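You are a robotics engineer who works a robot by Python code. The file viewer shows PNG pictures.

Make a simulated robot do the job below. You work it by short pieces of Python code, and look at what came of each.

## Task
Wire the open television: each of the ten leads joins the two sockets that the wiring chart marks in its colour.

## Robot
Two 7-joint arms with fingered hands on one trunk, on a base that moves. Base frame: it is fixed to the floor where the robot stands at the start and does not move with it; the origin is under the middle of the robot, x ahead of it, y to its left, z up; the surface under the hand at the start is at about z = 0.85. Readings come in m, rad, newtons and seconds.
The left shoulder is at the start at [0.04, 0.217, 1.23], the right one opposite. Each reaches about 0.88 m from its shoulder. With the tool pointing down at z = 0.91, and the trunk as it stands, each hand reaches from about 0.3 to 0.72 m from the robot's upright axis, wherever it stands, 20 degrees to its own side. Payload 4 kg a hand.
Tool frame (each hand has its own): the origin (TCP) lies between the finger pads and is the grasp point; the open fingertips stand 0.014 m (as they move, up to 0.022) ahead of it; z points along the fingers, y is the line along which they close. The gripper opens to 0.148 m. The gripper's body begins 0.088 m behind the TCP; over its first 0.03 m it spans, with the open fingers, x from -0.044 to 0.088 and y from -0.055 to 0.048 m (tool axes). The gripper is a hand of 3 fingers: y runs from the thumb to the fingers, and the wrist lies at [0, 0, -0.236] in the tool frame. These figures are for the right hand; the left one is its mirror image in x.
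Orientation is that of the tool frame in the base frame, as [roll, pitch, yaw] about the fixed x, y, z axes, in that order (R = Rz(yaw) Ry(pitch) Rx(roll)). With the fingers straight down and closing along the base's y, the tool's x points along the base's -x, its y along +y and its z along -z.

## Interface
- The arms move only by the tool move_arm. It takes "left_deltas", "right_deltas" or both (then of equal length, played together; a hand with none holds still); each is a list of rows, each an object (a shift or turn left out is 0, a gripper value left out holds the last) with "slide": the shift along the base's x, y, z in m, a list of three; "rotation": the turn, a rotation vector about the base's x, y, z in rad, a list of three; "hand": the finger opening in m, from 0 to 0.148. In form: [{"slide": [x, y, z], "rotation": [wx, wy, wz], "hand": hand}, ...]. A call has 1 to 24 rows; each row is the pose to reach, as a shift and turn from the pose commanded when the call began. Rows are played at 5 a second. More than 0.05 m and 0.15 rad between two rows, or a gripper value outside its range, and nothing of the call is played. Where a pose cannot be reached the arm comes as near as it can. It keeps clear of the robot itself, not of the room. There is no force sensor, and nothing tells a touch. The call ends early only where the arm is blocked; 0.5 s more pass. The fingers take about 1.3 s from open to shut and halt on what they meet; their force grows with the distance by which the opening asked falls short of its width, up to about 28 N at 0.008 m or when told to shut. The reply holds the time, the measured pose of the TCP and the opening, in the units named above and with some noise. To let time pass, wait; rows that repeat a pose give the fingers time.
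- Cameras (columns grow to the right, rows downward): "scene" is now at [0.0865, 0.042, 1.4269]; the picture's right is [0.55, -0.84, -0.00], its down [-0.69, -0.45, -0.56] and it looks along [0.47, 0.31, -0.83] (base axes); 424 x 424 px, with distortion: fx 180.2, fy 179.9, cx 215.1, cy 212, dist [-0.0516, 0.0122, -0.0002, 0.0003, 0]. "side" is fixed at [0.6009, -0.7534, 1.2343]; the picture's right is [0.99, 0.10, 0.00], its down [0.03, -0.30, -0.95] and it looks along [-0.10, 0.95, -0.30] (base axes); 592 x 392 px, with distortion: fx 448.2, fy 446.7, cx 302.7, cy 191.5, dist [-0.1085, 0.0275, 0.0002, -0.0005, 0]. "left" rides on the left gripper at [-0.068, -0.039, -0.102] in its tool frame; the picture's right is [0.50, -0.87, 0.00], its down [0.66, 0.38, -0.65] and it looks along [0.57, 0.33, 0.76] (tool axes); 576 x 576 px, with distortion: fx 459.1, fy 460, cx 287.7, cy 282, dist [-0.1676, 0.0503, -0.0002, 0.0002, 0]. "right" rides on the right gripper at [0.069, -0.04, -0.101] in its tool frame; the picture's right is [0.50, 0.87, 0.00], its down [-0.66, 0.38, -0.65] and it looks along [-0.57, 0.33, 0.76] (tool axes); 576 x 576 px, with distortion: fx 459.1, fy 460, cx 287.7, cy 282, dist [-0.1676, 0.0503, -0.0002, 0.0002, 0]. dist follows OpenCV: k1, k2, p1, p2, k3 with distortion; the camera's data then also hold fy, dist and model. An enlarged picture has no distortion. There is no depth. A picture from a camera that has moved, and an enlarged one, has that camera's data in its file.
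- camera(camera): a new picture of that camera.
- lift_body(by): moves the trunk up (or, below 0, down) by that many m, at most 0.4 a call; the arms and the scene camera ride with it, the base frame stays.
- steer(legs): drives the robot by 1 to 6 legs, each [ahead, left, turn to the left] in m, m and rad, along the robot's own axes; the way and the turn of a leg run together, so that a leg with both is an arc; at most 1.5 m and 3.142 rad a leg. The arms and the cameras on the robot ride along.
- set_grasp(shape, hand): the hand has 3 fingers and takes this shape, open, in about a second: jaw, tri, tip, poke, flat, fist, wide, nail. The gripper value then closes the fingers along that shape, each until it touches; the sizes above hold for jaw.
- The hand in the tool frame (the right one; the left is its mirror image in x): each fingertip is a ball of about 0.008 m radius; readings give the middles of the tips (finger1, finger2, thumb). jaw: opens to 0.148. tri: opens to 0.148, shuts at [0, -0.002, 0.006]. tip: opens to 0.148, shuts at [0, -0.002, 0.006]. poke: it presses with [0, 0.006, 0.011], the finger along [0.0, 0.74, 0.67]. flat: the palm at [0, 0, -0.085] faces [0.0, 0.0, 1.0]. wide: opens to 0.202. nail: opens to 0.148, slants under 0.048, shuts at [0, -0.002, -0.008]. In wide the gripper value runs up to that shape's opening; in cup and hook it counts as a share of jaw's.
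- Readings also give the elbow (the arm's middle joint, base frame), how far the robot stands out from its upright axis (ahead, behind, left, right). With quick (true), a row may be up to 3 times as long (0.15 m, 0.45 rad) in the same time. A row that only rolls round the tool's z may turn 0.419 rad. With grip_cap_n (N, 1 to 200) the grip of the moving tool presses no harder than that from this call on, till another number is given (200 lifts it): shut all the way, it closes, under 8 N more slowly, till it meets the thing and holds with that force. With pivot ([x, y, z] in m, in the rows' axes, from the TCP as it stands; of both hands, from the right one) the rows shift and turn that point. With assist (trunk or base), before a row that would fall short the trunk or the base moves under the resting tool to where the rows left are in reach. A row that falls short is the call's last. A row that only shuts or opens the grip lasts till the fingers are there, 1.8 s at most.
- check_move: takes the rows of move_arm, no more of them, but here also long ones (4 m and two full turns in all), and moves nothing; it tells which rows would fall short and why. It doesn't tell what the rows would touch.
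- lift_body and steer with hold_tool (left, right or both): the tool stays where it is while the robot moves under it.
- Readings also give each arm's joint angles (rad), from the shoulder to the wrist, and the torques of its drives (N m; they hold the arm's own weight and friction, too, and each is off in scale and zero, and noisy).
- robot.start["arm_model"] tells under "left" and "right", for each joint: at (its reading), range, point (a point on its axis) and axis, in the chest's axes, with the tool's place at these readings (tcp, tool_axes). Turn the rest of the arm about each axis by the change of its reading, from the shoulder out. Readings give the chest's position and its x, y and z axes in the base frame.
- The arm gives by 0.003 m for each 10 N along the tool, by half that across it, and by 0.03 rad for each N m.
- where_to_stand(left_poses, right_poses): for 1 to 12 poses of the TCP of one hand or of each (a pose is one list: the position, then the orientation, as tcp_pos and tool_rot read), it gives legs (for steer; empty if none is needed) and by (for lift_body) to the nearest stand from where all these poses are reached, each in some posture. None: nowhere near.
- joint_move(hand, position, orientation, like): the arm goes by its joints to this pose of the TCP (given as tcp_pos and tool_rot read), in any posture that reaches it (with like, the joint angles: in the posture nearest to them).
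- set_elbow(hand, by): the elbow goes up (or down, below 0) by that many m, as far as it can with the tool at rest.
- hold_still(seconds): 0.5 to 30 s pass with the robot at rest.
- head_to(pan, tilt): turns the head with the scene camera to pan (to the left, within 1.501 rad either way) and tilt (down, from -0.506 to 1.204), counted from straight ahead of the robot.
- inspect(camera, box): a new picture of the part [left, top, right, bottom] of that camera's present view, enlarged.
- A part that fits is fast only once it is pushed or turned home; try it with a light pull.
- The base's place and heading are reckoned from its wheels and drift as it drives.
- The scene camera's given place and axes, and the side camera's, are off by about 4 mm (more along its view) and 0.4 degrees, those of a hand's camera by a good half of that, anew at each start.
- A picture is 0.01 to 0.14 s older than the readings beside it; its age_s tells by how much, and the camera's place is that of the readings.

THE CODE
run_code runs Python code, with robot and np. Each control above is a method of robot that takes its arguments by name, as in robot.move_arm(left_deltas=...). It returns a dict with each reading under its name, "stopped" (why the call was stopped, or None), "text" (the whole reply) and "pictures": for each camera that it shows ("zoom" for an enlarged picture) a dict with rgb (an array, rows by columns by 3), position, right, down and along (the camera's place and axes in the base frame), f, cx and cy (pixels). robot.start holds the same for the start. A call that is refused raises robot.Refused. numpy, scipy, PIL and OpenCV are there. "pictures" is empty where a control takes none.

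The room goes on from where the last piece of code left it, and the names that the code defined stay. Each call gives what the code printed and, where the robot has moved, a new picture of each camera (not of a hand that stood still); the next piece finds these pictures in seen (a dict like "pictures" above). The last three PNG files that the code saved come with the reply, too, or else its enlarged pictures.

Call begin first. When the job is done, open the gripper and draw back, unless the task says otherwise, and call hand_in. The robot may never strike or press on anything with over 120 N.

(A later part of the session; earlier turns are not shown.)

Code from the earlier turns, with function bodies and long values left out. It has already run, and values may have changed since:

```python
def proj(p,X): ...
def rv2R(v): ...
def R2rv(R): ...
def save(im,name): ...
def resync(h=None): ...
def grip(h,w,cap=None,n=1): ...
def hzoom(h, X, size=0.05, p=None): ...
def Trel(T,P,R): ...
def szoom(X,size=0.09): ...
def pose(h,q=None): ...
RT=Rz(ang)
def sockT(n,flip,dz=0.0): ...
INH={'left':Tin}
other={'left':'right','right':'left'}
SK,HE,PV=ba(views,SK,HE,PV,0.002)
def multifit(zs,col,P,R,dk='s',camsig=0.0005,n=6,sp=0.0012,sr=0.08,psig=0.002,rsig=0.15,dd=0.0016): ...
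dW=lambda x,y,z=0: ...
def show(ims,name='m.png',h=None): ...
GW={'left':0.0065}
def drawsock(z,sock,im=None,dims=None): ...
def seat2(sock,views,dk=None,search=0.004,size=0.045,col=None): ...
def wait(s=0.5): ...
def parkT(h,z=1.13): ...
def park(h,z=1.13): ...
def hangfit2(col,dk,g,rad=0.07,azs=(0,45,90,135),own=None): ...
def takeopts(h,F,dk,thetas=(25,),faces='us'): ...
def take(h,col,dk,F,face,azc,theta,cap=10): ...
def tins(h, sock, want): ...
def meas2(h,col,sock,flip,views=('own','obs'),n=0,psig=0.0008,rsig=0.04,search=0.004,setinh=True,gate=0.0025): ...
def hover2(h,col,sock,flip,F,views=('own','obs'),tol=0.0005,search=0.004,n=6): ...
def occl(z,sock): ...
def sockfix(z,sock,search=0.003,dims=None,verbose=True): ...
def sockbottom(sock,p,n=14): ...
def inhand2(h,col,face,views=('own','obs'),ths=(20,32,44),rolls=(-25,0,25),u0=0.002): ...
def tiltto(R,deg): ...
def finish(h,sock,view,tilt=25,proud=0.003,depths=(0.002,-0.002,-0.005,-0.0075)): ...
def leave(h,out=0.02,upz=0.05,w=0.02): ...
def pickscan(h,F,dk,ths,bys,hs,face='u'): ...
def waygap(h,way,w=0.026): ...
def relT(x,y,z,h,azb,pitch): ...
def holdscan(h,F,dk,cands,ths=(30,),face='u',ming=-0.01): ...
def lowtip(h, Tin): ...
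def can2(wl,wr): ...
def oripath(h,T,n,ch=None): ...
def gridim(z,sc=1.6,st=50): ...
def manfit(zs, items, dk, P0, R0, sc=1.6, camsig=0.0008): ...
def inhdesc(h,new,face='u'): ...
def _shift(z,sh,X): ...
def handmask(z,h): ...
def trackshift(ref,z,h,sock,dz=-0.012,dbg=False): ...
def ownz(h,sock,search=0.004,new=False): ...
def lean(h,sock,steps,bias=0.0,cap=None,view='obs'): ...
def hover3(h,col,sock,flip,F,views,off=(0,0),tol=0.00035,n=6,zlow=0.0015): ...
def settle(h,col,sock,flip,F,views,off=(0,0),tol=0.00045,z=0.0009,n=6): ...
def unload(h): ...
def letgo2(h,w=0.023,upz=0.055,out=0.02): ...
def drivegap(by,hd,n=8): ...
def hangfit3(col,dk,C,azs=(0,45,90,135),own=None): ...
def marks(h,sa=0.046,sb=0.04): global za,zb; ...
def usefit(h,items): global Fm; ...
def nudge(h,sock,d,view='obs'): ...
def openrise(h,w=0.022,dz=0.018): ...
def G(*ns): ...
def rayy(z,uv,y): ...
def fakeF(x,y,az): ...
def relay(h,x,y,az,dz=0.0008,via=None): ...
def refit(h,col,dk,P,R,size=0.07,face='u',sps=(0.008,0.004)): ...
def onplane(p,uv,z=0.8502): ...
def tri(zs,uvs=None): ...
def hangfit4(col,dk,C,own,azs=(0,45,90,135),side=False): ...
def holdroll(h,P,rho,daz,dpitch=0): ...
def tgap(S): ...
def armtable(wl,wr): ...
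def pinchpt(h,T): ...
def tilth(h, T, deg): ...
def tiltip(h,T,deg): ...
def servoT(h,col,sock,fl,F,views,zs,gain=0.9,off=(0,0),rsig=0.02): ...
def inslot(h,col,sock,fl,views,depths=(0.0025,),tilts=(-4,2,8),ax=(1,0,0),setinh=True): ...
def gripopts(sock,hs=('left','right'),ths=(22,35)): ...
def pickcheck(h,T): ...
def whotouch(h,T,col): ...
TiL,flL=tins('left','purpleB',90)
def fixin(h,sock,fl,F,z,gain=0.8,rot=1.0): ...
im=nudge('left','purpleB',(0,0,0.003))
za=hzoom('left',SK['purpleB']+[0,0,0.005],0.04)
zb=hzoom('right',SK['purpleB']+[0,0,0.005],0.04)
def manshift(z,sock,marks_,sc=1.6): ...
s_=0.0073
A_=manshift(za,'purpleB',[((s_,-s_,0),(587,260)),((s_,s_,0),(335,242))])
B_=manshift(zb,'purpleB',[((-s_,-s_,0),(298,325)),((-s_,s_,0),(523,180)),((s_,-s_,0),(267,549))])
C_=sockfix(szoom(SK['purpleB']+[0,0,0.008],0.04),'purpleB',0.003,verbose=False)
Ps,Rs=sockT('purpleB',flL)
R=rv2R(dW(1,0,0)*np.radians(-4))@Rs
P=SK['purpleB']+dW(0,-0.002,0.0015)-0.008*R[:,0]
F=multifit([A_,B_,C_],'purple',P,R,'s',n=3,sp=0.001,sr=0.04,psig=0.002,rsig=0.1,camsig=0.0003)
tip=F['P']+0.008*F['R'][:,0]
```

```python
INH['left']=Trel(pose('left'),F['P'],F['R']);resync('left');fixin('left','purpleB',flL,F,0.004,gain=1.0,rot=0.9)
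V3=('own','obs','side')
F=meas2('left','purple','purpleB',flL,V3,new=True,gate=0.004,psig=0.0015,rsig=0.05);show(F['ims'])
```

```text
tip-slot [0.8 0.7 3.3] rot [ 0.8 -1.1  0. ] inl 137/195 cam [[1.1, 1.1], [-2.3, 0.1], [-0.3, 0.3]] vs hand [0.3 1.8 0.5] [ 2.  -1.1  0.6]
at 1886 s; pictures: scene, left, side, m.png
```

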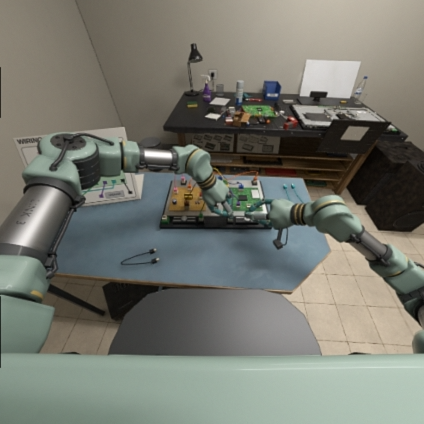

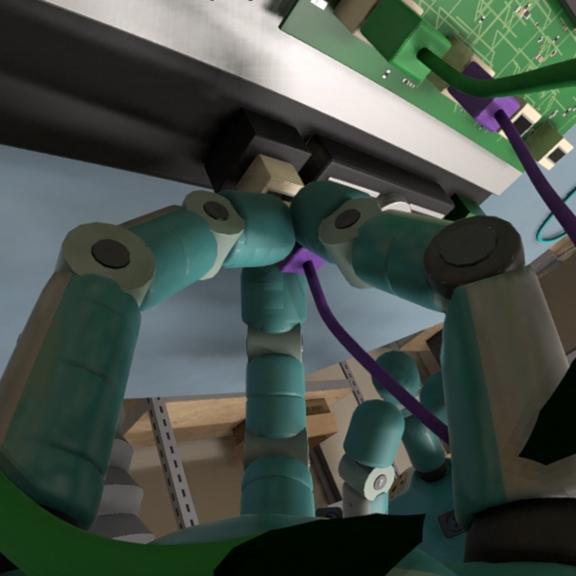

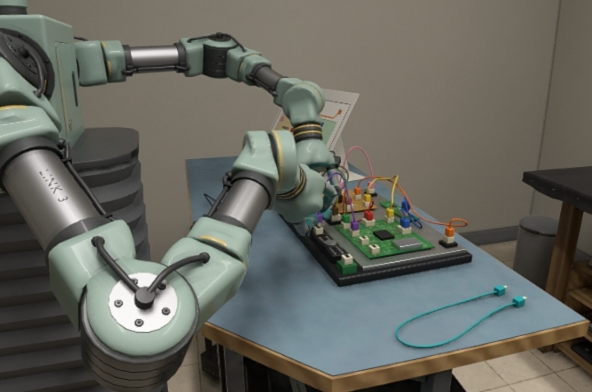

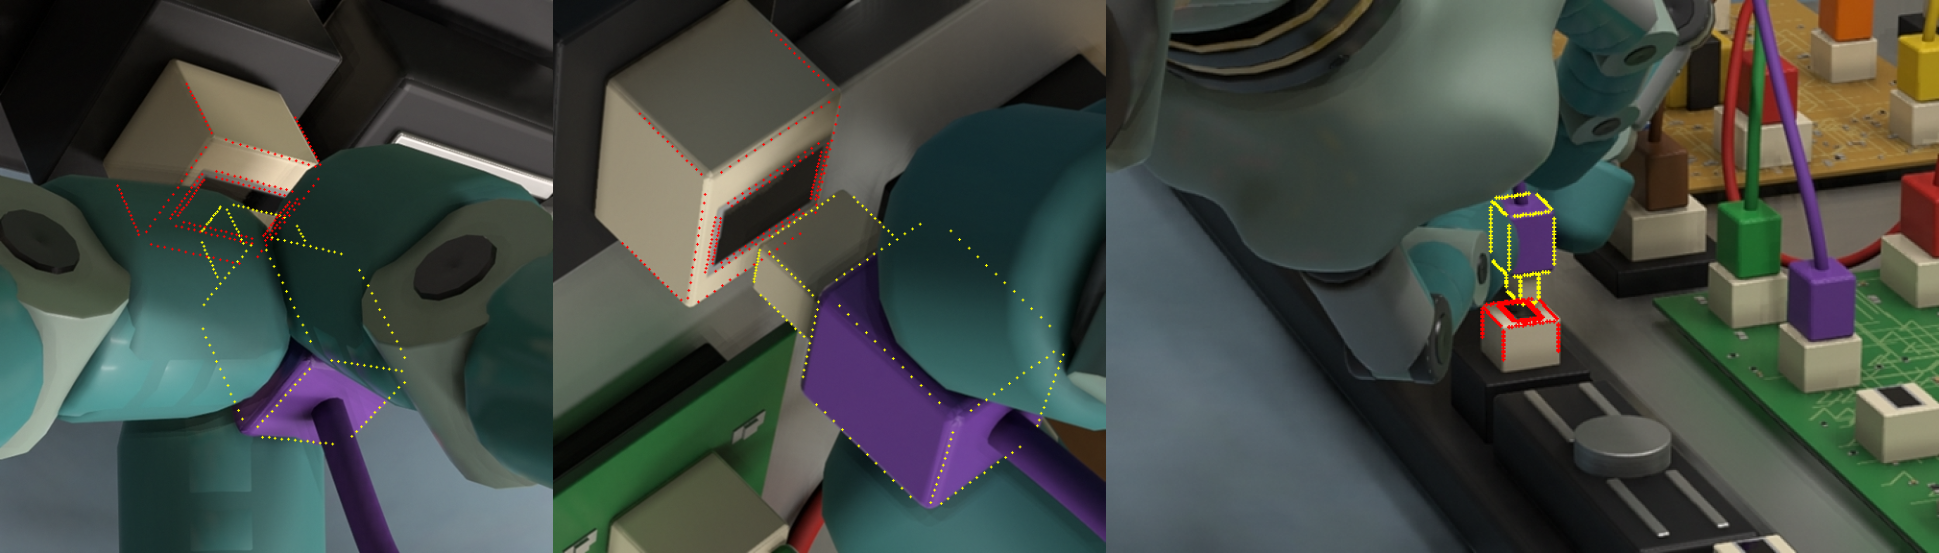

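```python
F=servoT('left','purple','purpleB',flL,F,V3,(0.0015,),gain=0.8)
F,ok=settle('left','purple','purpleB',flL,F,V3,tol=0.0005,n=4);print(ok);show(F['ims'])
```

```text
track n 12 [-0.3  0.8] edge fix [-0.1 -0.1] sc 15/16 tip-slot [-0.9  0.7  1.7] rot [ 0.7 -1.1 -0.2] inl 152/185 cam [[-0.3, 0.7], [-2.3, 0.2], [-0.3, 0.3]] vs hand [0.2 0.6 0.2] [-0.3  0.1 -0.3]
   track n 16 [-0.2  0.6] edge fix [ 0.  -0.1] sc 17/16 tip-slot [-0.4 -0.2  2.4] rot [ 0.7 -0.8  0.1] inl 150/189 cam [[-0.2, 0.6], [-2.2, 0.1], [-0.3, 0.3]] vs hand [ 0.1 -0.   0.1] [0.1 0.3 0.3]
   track n 13 [0.5 2.8] edge fix [-0.2  0. ] sc 13/16 tip-slot [-1.1 -0.8  0.3] rot [-0.9  1.2 -0.5] inl 127/183 cam [[0.4, 2.8], [-2.2, 0.1], [-0.3, 0.3]] vs hand [-0.1 -0.1 -0.2] [-1.5  1.9 -0.5]
   track n 16 [-0.5  0.4] edge fix [0.2 0.1] sc 11/16 tip-slot [1.1 1.1 0.9] rot [ 0.3 -0.7  0.3] inl 144/194 cam [[-0.4, 0.5], [-2.3, 0.1], [-0.3, 0.3]] vs hand [ 0.5  0.5 -0.1] [ 1.1 -1.7  0.9]
   track n 22 [0.5 0.9] edge fix [-0.1  0. ] sc 14/16 tip-slot [0.9 0.5 1.4] rot [ 1.4 -0.8  1.5] inl 158/199 cam [[0.5, 0.9], [-2.2, 0.1], [-0.3, 0.3]] vs hand [ 0.1 -0.1 -0.5] [ 1.1 -0.2  1.2]
False
at 1891 s; pictures: scene, side, m.png
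```

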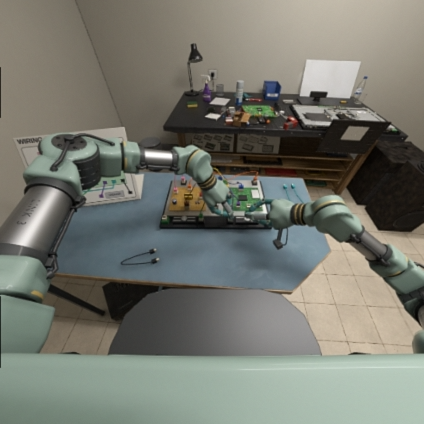

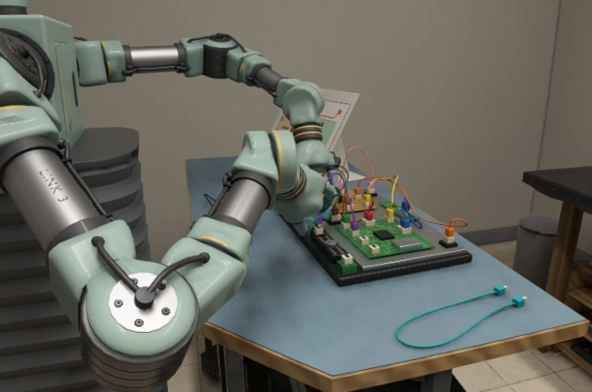

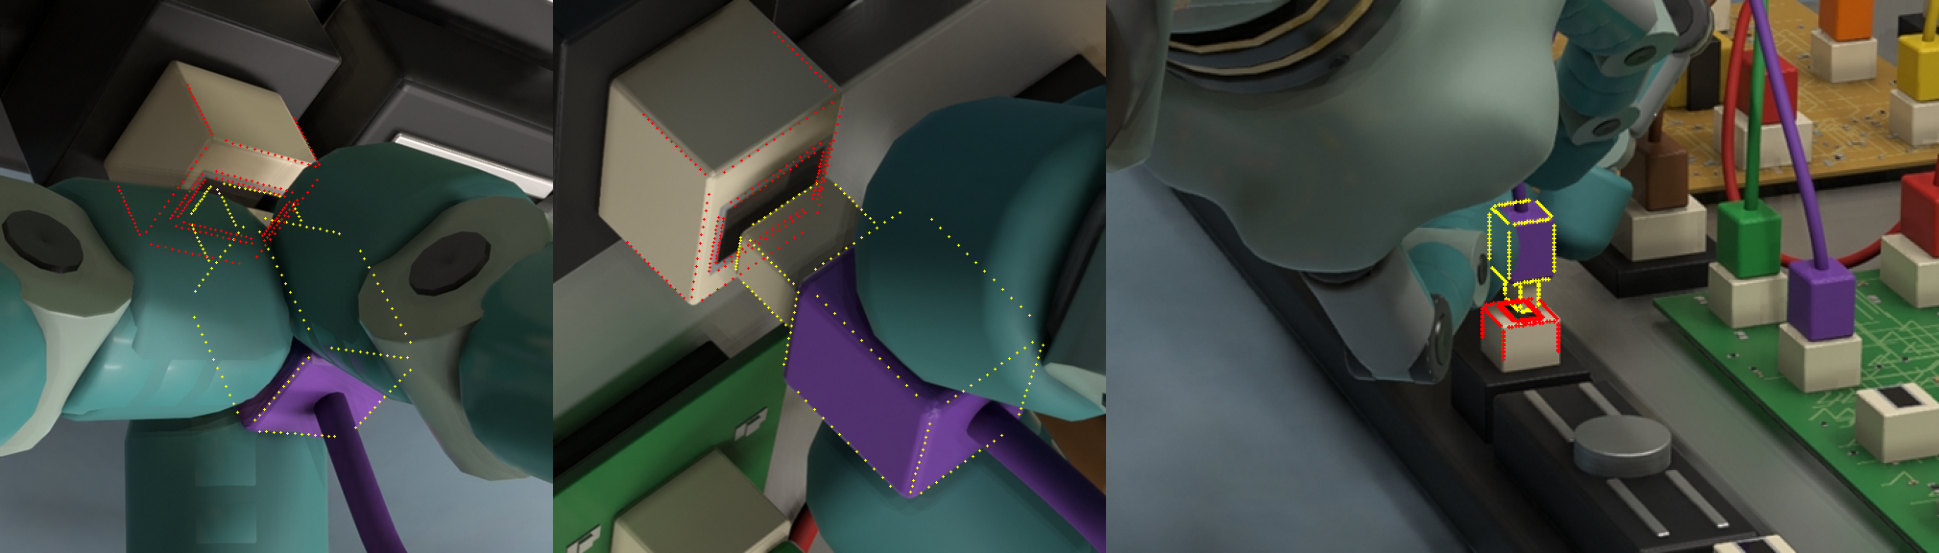

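```python
resync('left');ims=[nudge('left','purpleB',(-0.0006,-0.0003,-0.0025))];F=meas2('left','purple','purpleB',flL,V3,rsig=0.04);show(ims+F['ims'][:2])
```

```text
tool above seat 7.9 true lag 1.1 lat [-0.7  0.1]
   track n 12 [-0.3 -0.3] edge fix [-0.2 -0.1] sc 11/16 tip-slot [-0.2 -1.1 -0.7] rot [-0.4  0.5  1.7] inl 128/191 cam [[-0.4, -0.3], [-2.2, 0.2], [-0.3, 0.7]] vs hand [-0.1 -0.   0.5] [-1.7  1.3  0.1]
at 1892 s; pictures: scene, side, m.png
```

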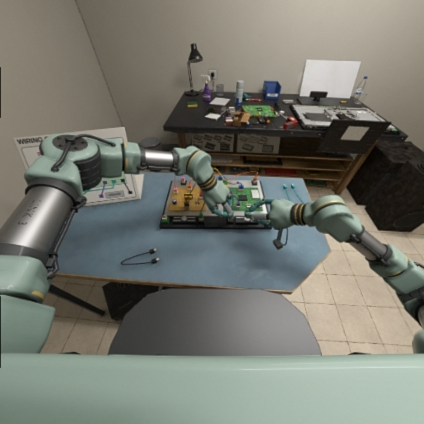

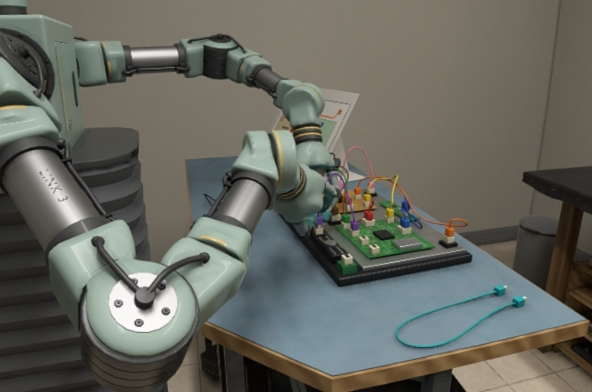

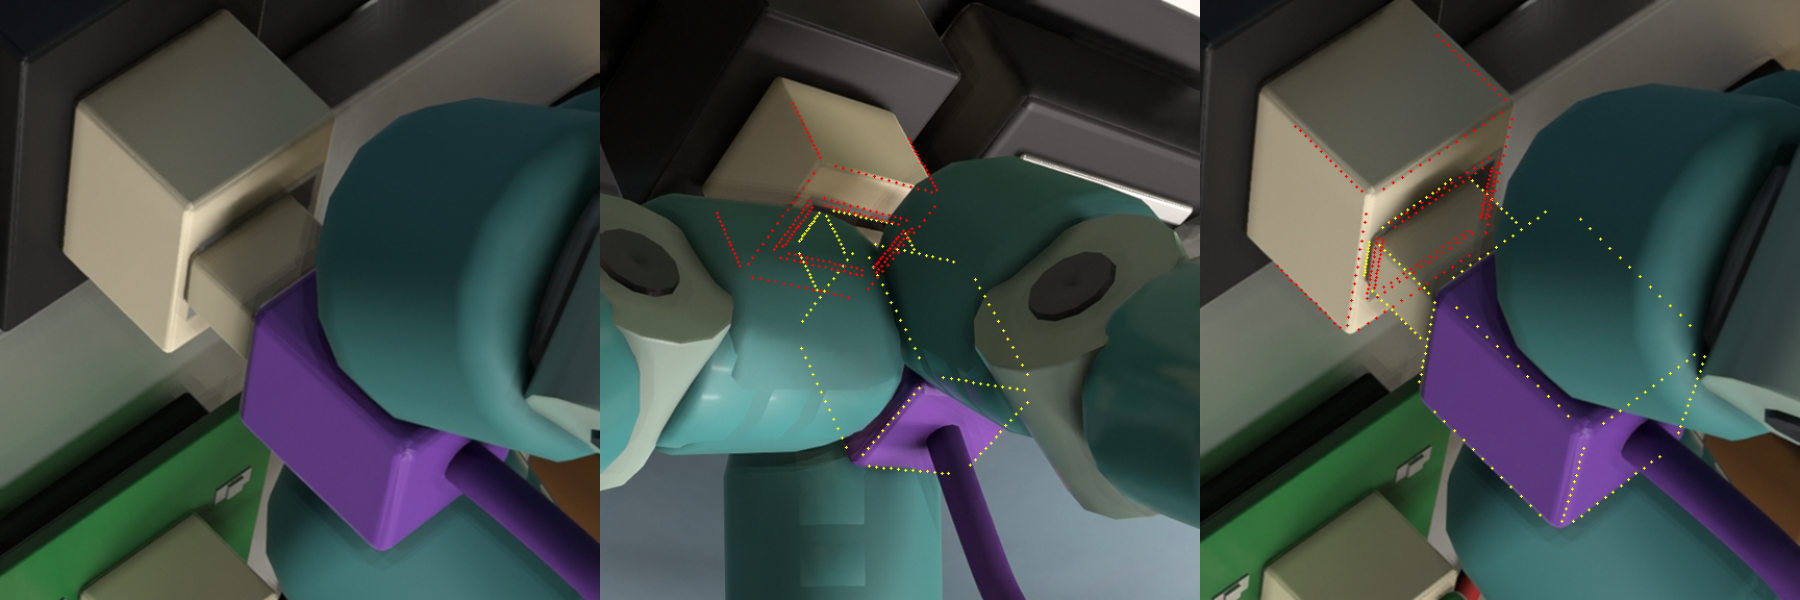

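```python
ims=[nudge('left','purpleB',(0,0.0013,0.001))];F=meas2('left','purple','purpleB',flL,V3,rsig=0.04);show(ims+F['ims'][:2])
```

```text
tool above seat 8.6 true lag 0.6 lat [ 0.  -1.3]
   track n 9 [0.  1.7] edge fix [0. 0.] sc 10/16 tip-slot [ 0.2 -0.6 -0.3] rot [-0.9  0.3  1. ] inl 131/188 cam [[0.0, 1.7], [-2.2, 0.1], [-0.3, 0.3]] vs hand [-0.3 -0.7 -0.4] [-0.4 -0.4 -0.7]
at 1893 s; pictures: scene, side, m.png
```

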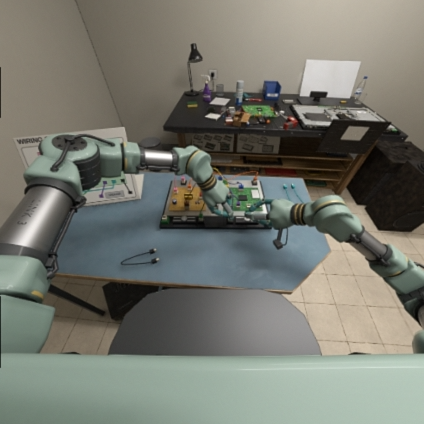

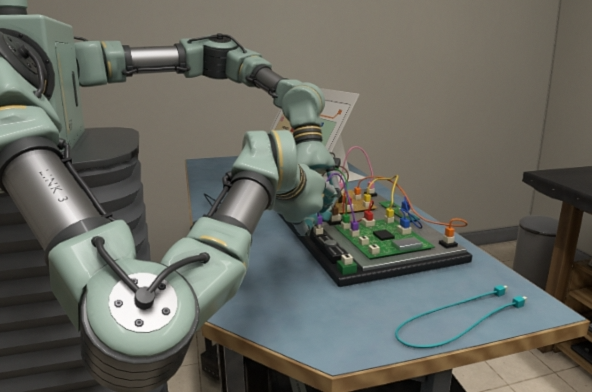

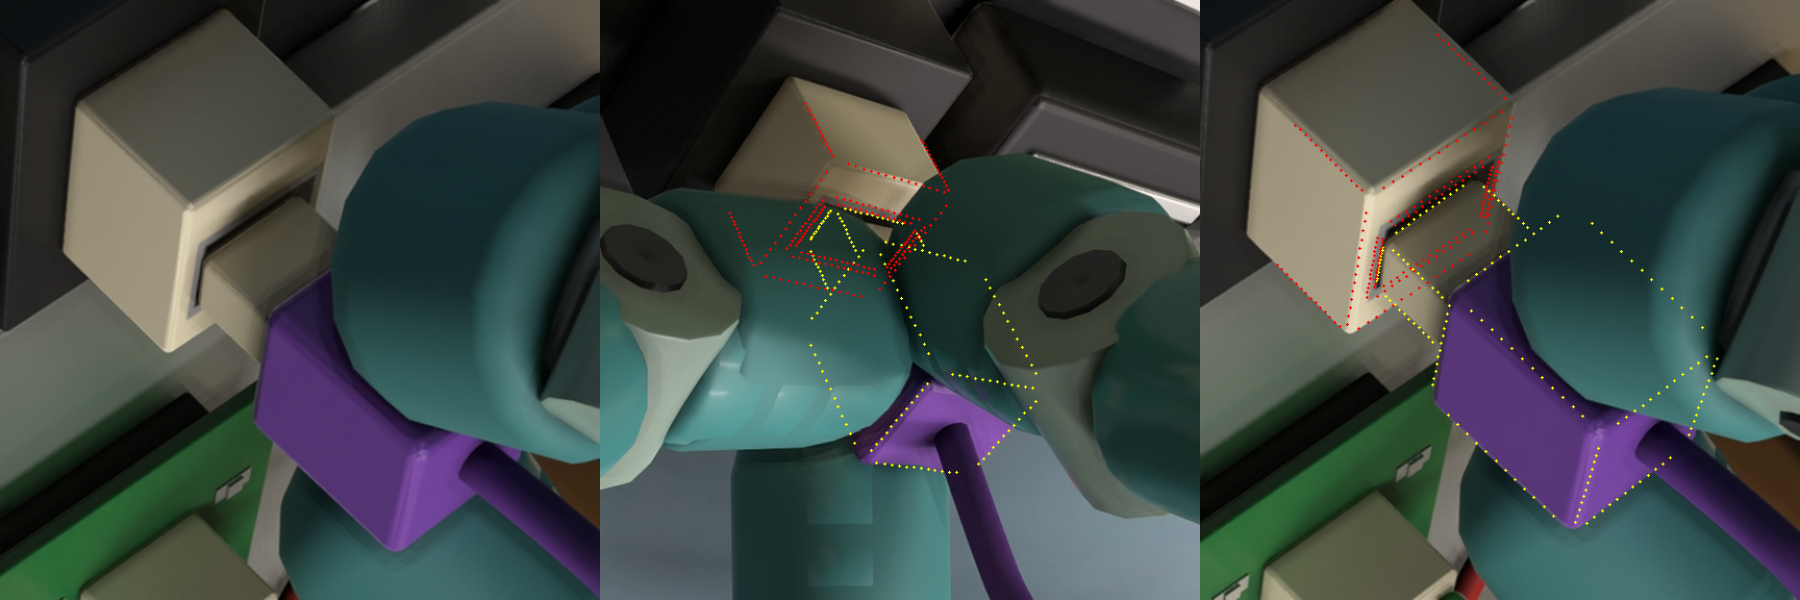

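```python
ims=[nudge('left','purpleB',(-0.0001,0.0004,-0.0018))];F=meas2('left','purple','purpleB',flL,V3,rsig=0.04);show(ims+F['ims'][:2])
```

```text
tool above seat 6.5 true lag 0.8 lat [-0.2 -1.5]
   track failed 4
tip-slot [-1.3 -2.5  1.4] rot [-1.6 -2.2  2. ] inl 75/133 cam [[-1.3, -2.8], [-2.4, 0.1], [-0.3, 0.3]] vs hand [-0.7 -0.9 -1.6] [-0.8 -2.3  1. ]
at 1894 s; pictures: scene, side, m.png
```

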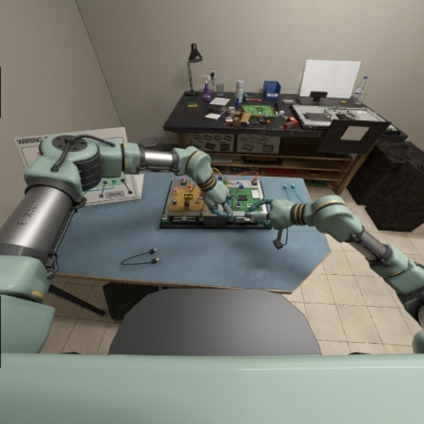

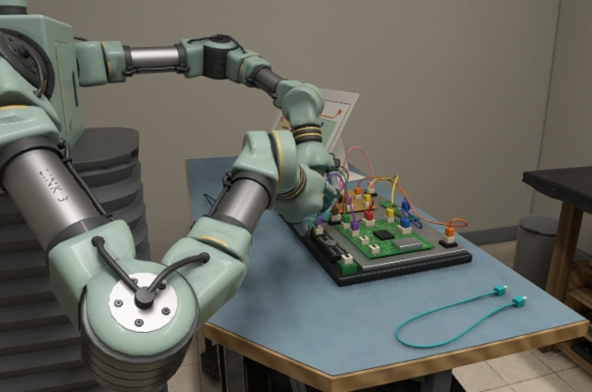

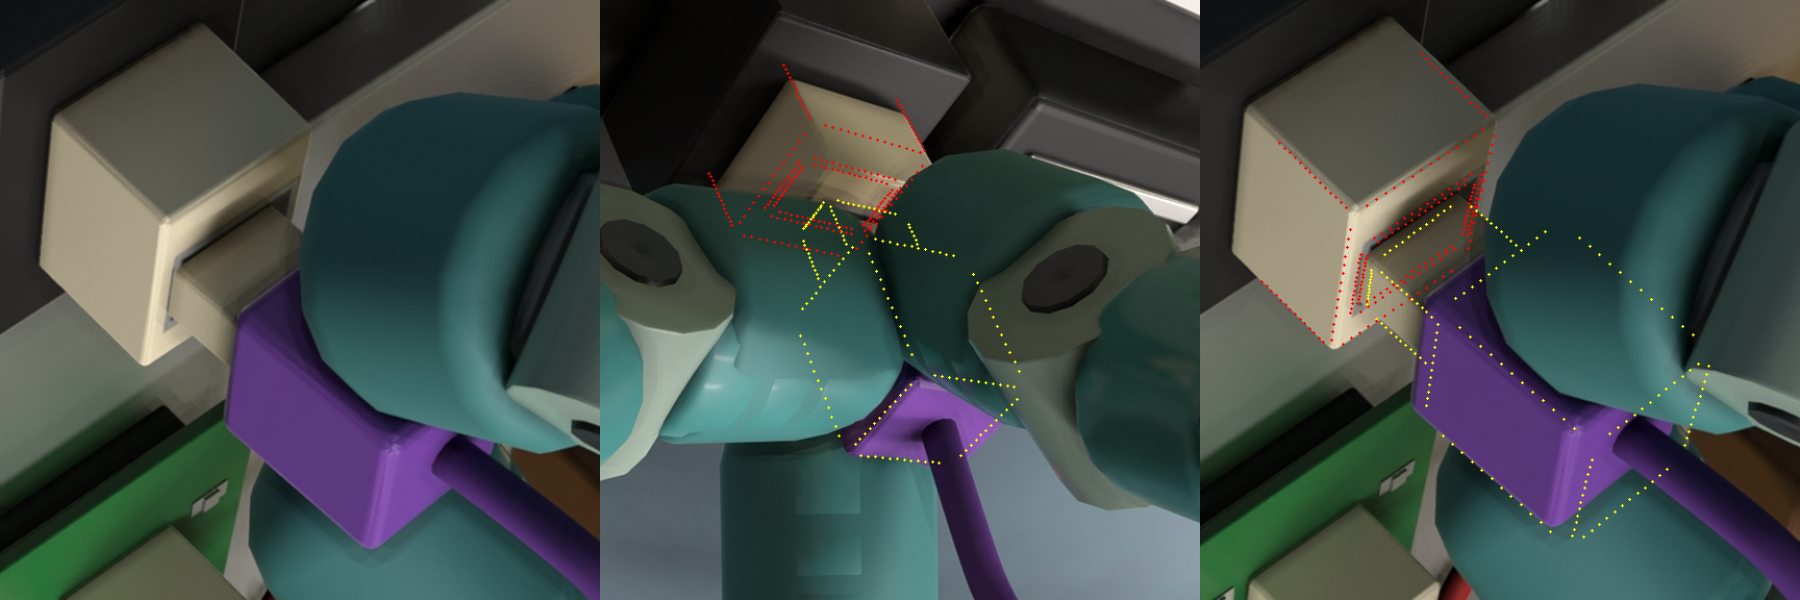

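```python
def ob(h,sock,size=0.03):return hzoom(other[h],SK[sock]+[0,0,0.002],size)['rgb']
ims=[nudge('left','purpleB',(0,0.0008,0.0007))];ims+=[nudge('left','purpleB',(0,0,-0.0012))];show(ims+[szoom(SK['purpleB']+[0,0,0.006],0.02)['rgb'][:,100:492]])
```

```text
tool above seat 5.4 true lag 0.7 lat [-0.5 -0.7]
tool above seat 4.4 true lag 0.9 lat [ 0.2 -0.5]
at 1896 s; pictures: scene, side, m.png
```

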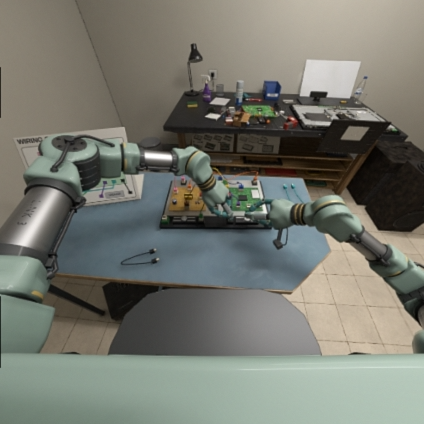

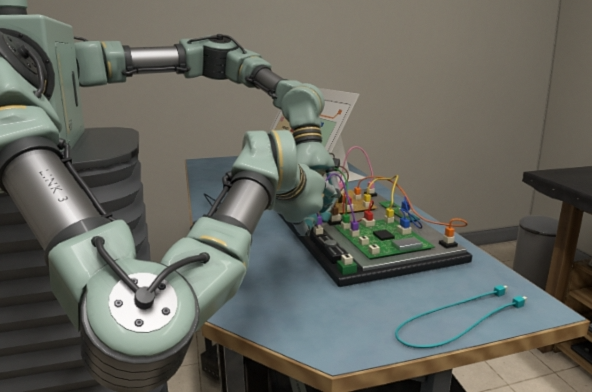

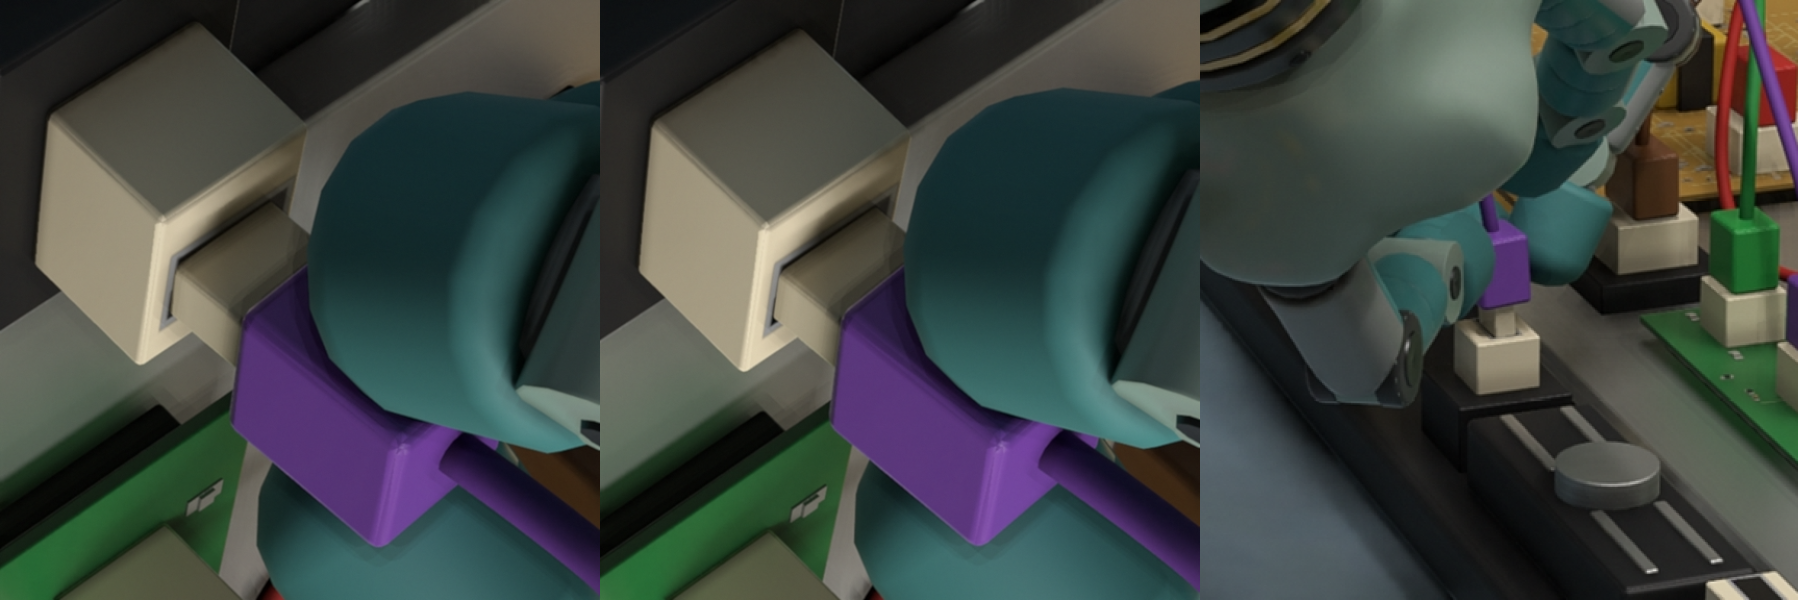

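```python
ims=[nudge('left','purpleB',(0.0002,0.0001,-0.0012)),nudge('left','purpleB',(0,0,-0.0012))];show(ims)
```

```text
tool above seat 3.3 true lag 1.0 lat [ 1.  -1.9]
tool above seat 3.0 true lag 1.9 lat [ 1.2 -1.8]
at 1898 s; pictures: scene, side, m.png
```

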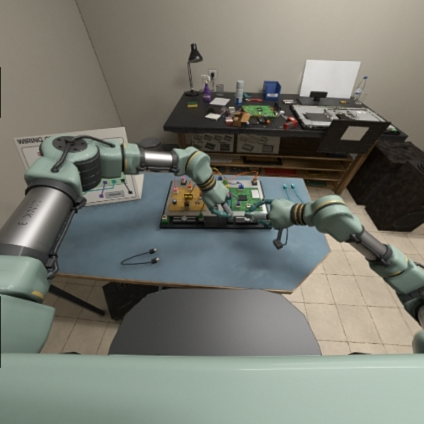

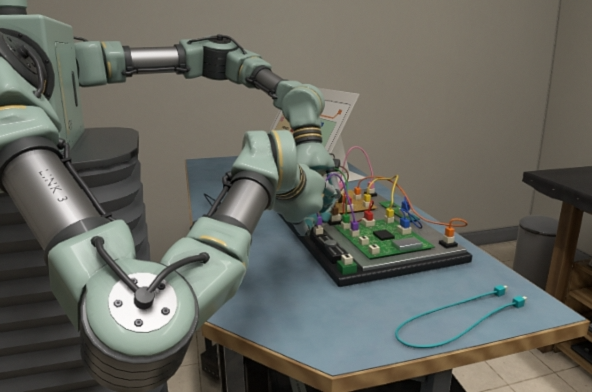

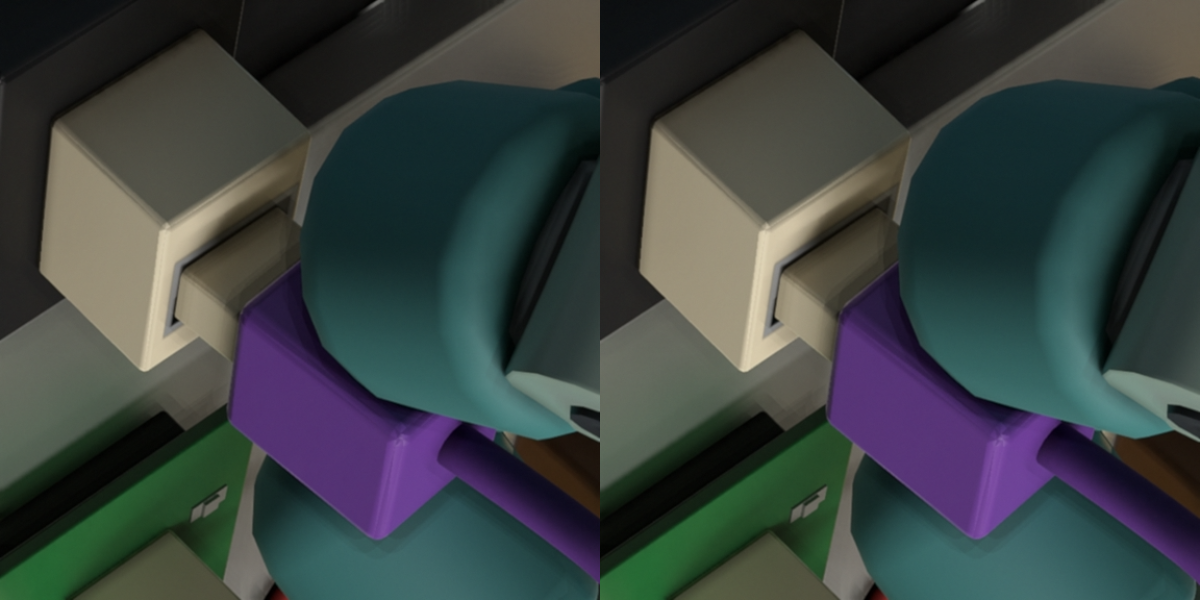

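```python
grip('left',GW['left'],cap=12);wait(0.6)
ims=[nudge('left','purpleB',(0.0002,-0.0004,-0.0013)),nudge('left','purpleB',(0.0001,-0.0003,-0.0013)),nudge('left','purpleB',(0,-0.0002,-0.0012))];show(ims+[szoom(SK['purpleB']+[0,0,0.006],0.02)['rgb'][:,100:492]])
```

```text
tool above seat 2.7 true lag 2.9 lat [0.8 0.5]
tool above seat 2.3 true lag 3.8 lat [0.6 1. ]
tool above seat 2.3 true lag 5.0 lat [ 0.4 -0.6]
at 1903 s; pictures: scene, side, m.png
```

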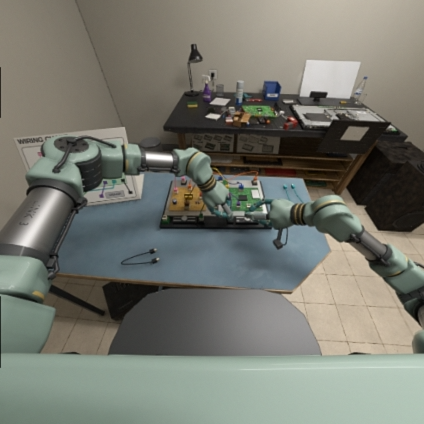

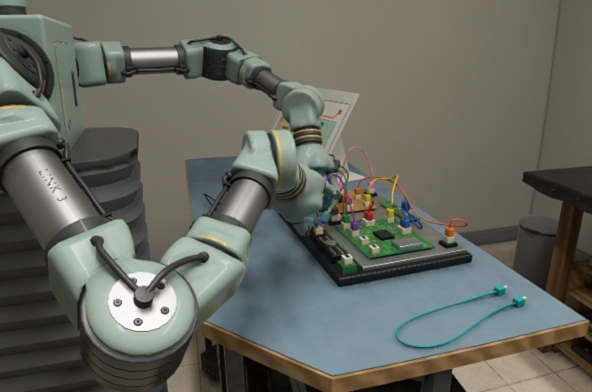

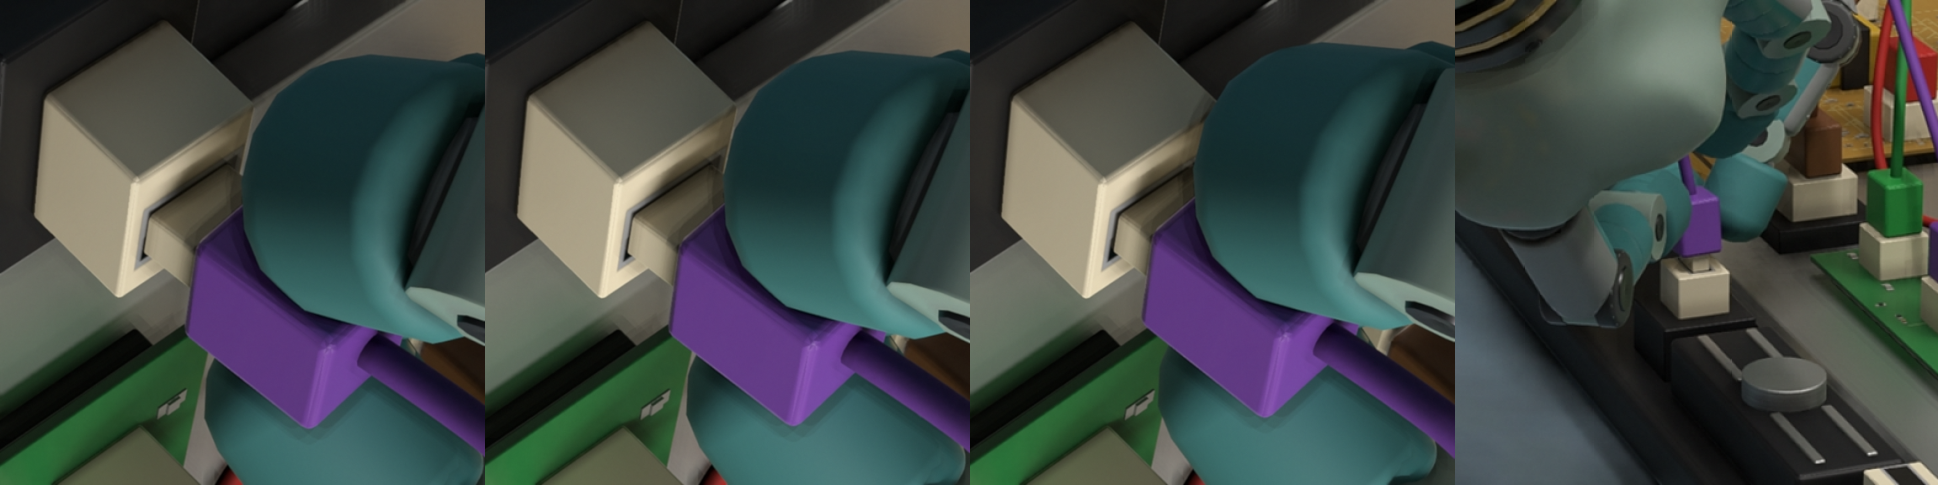

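```python
ims=[nudge('left','purpleB',(0.0002,-0.0002,-0.0012)),nudge('left','purpleB',(0,-0.0002,-0.0012)),nudge('left','purpleB',(0,0,-0.0012))];show(ims+[szoom(SK['purpleB']+[0,0,0.006],0.02)['rgb'][:,100:492]])
```

```text
left at [0.5435 0.0859 0.9134] err mm [ 0.3 -0.3  6.1] deg [ 0.2  0.2 -0. ] w 0.0095
tool above seat 2.2 true lag 6.1 lat [ 0.2 -0.4]
left at [0.5438 0.086  0.913 ] err mm [ 0.5 -0.   6.9] deg [ 0.2  0.2 -0. ] w 0.0094
tool above seat 0.7 true lag 5.8 lat [-0.2  0.5]
tool above seat -3.0 true lag 3.3 lat [0.5 1.2]
at 1907 s; pictures: scene, left, side, m.png
```

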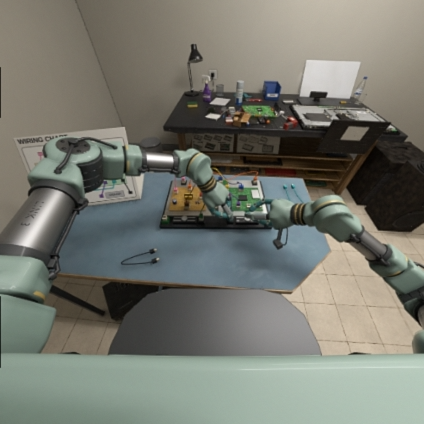

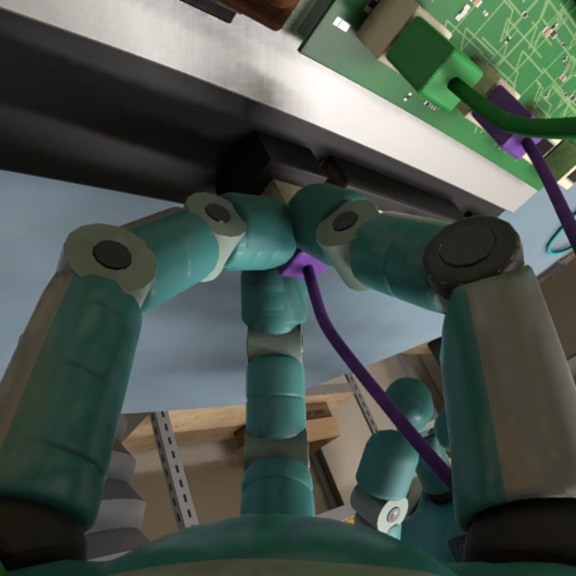

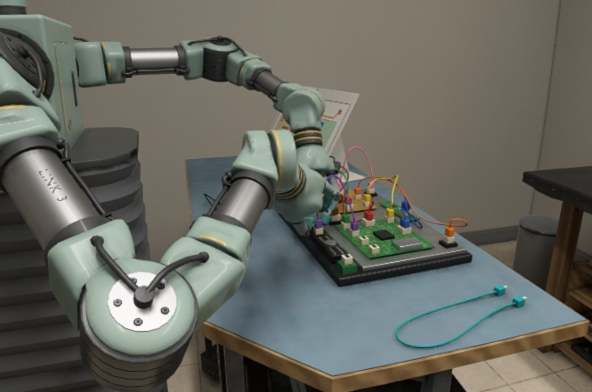

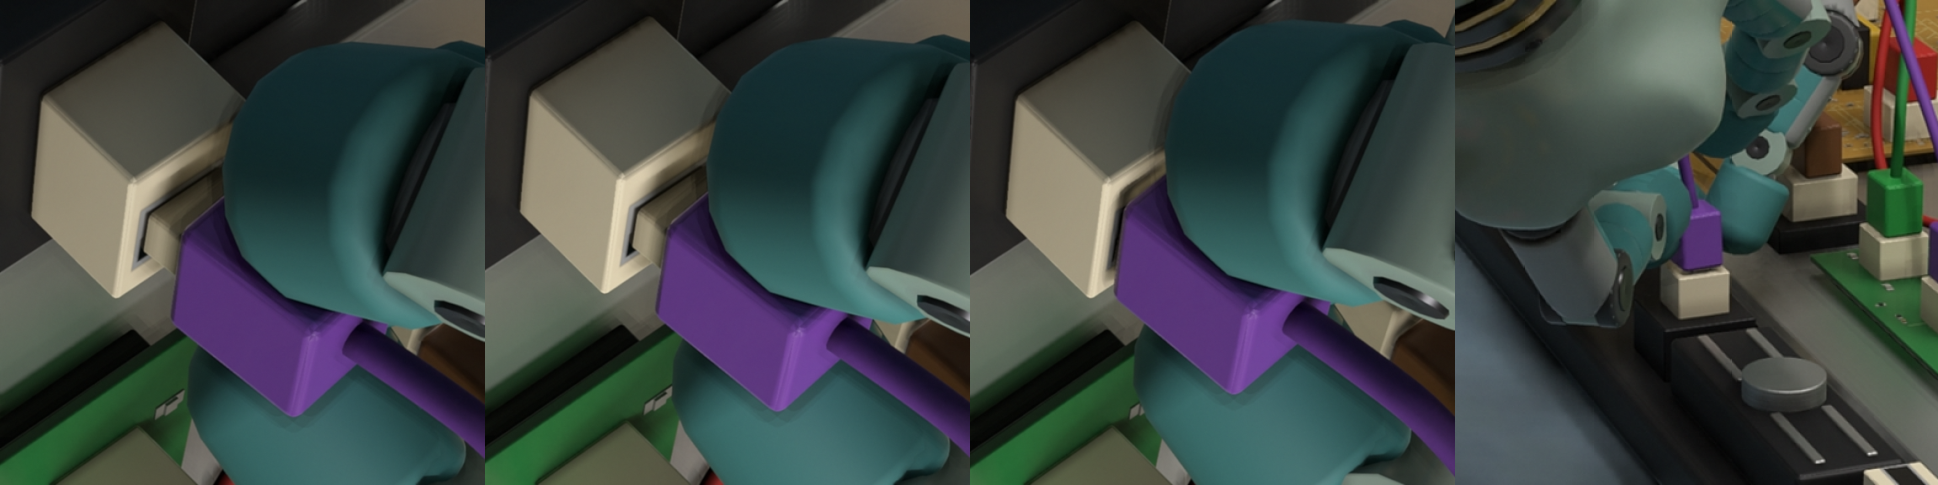

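```python
ims=[nudge('left','purpleB',(0,-0.0004,-0.0014)),nudge('left','purpleB',(0,-0.0003,-0.0013)),nudge('left','purpleB',(0,0,-0.001))];show(ims+[szoom(SK['purpleB']+[0,0,0.006],0.02)['rgb'][:,100:492]])
```

```text
tool above seat -3.0 true lag 4.7 lat [0.3 0.3]
tool above seat -3.3 true lag 5.7 lat [0.6 0.5]
left at [0.544  0.0861 0.9077] err mm [0.4 0.7 6.5] deg [ 0.2  0.2 -0. ] w 0.0096
tool above seat -3.5 true lag 6.5 lat [0.7 0.5]
at 1911 s; pictures: scene, side, m.png
```

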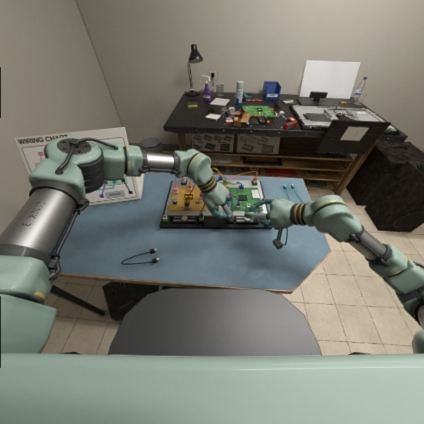

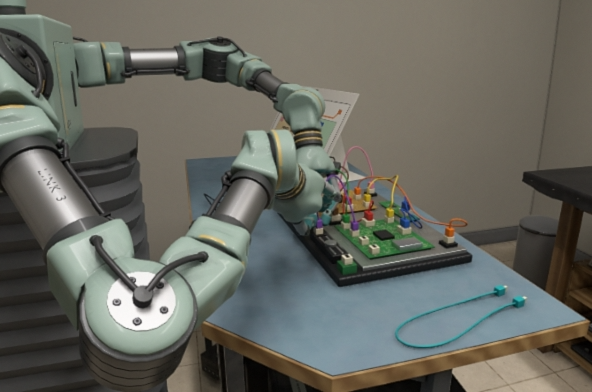

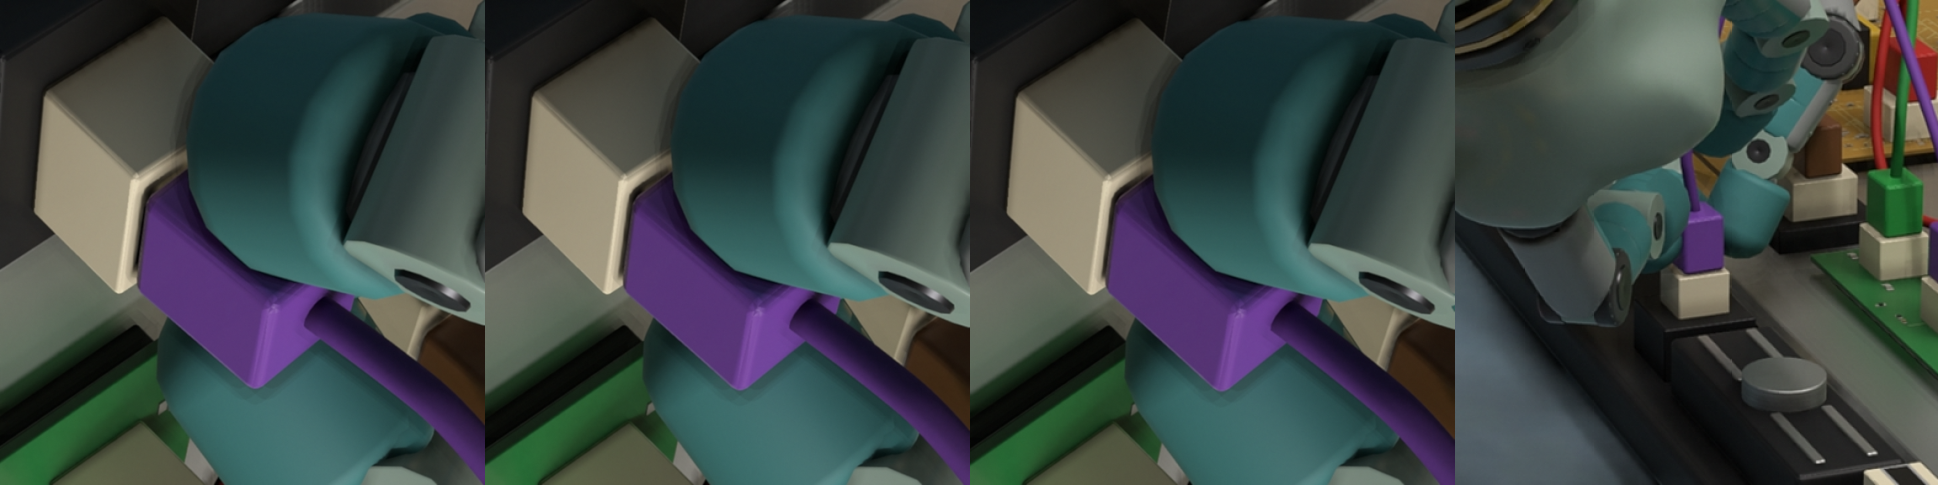

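```python
openrise('left',dz=0.02)
S=seat2('purpleB',['right','side'],size=0.035,search=0.003);show(S['ims']+S['raw'][:1])
```

```text
left over lag [ 0.2 -0.   1.5]
seat purpleB [ 0.2 -0.5  0.9] tilt [2.3 0.4 3.1] inl 77/129 [[-1.8, -1.4], [-0.7, 0.7]]
at 1917 s; pictures: scene, left, side, m.png
```

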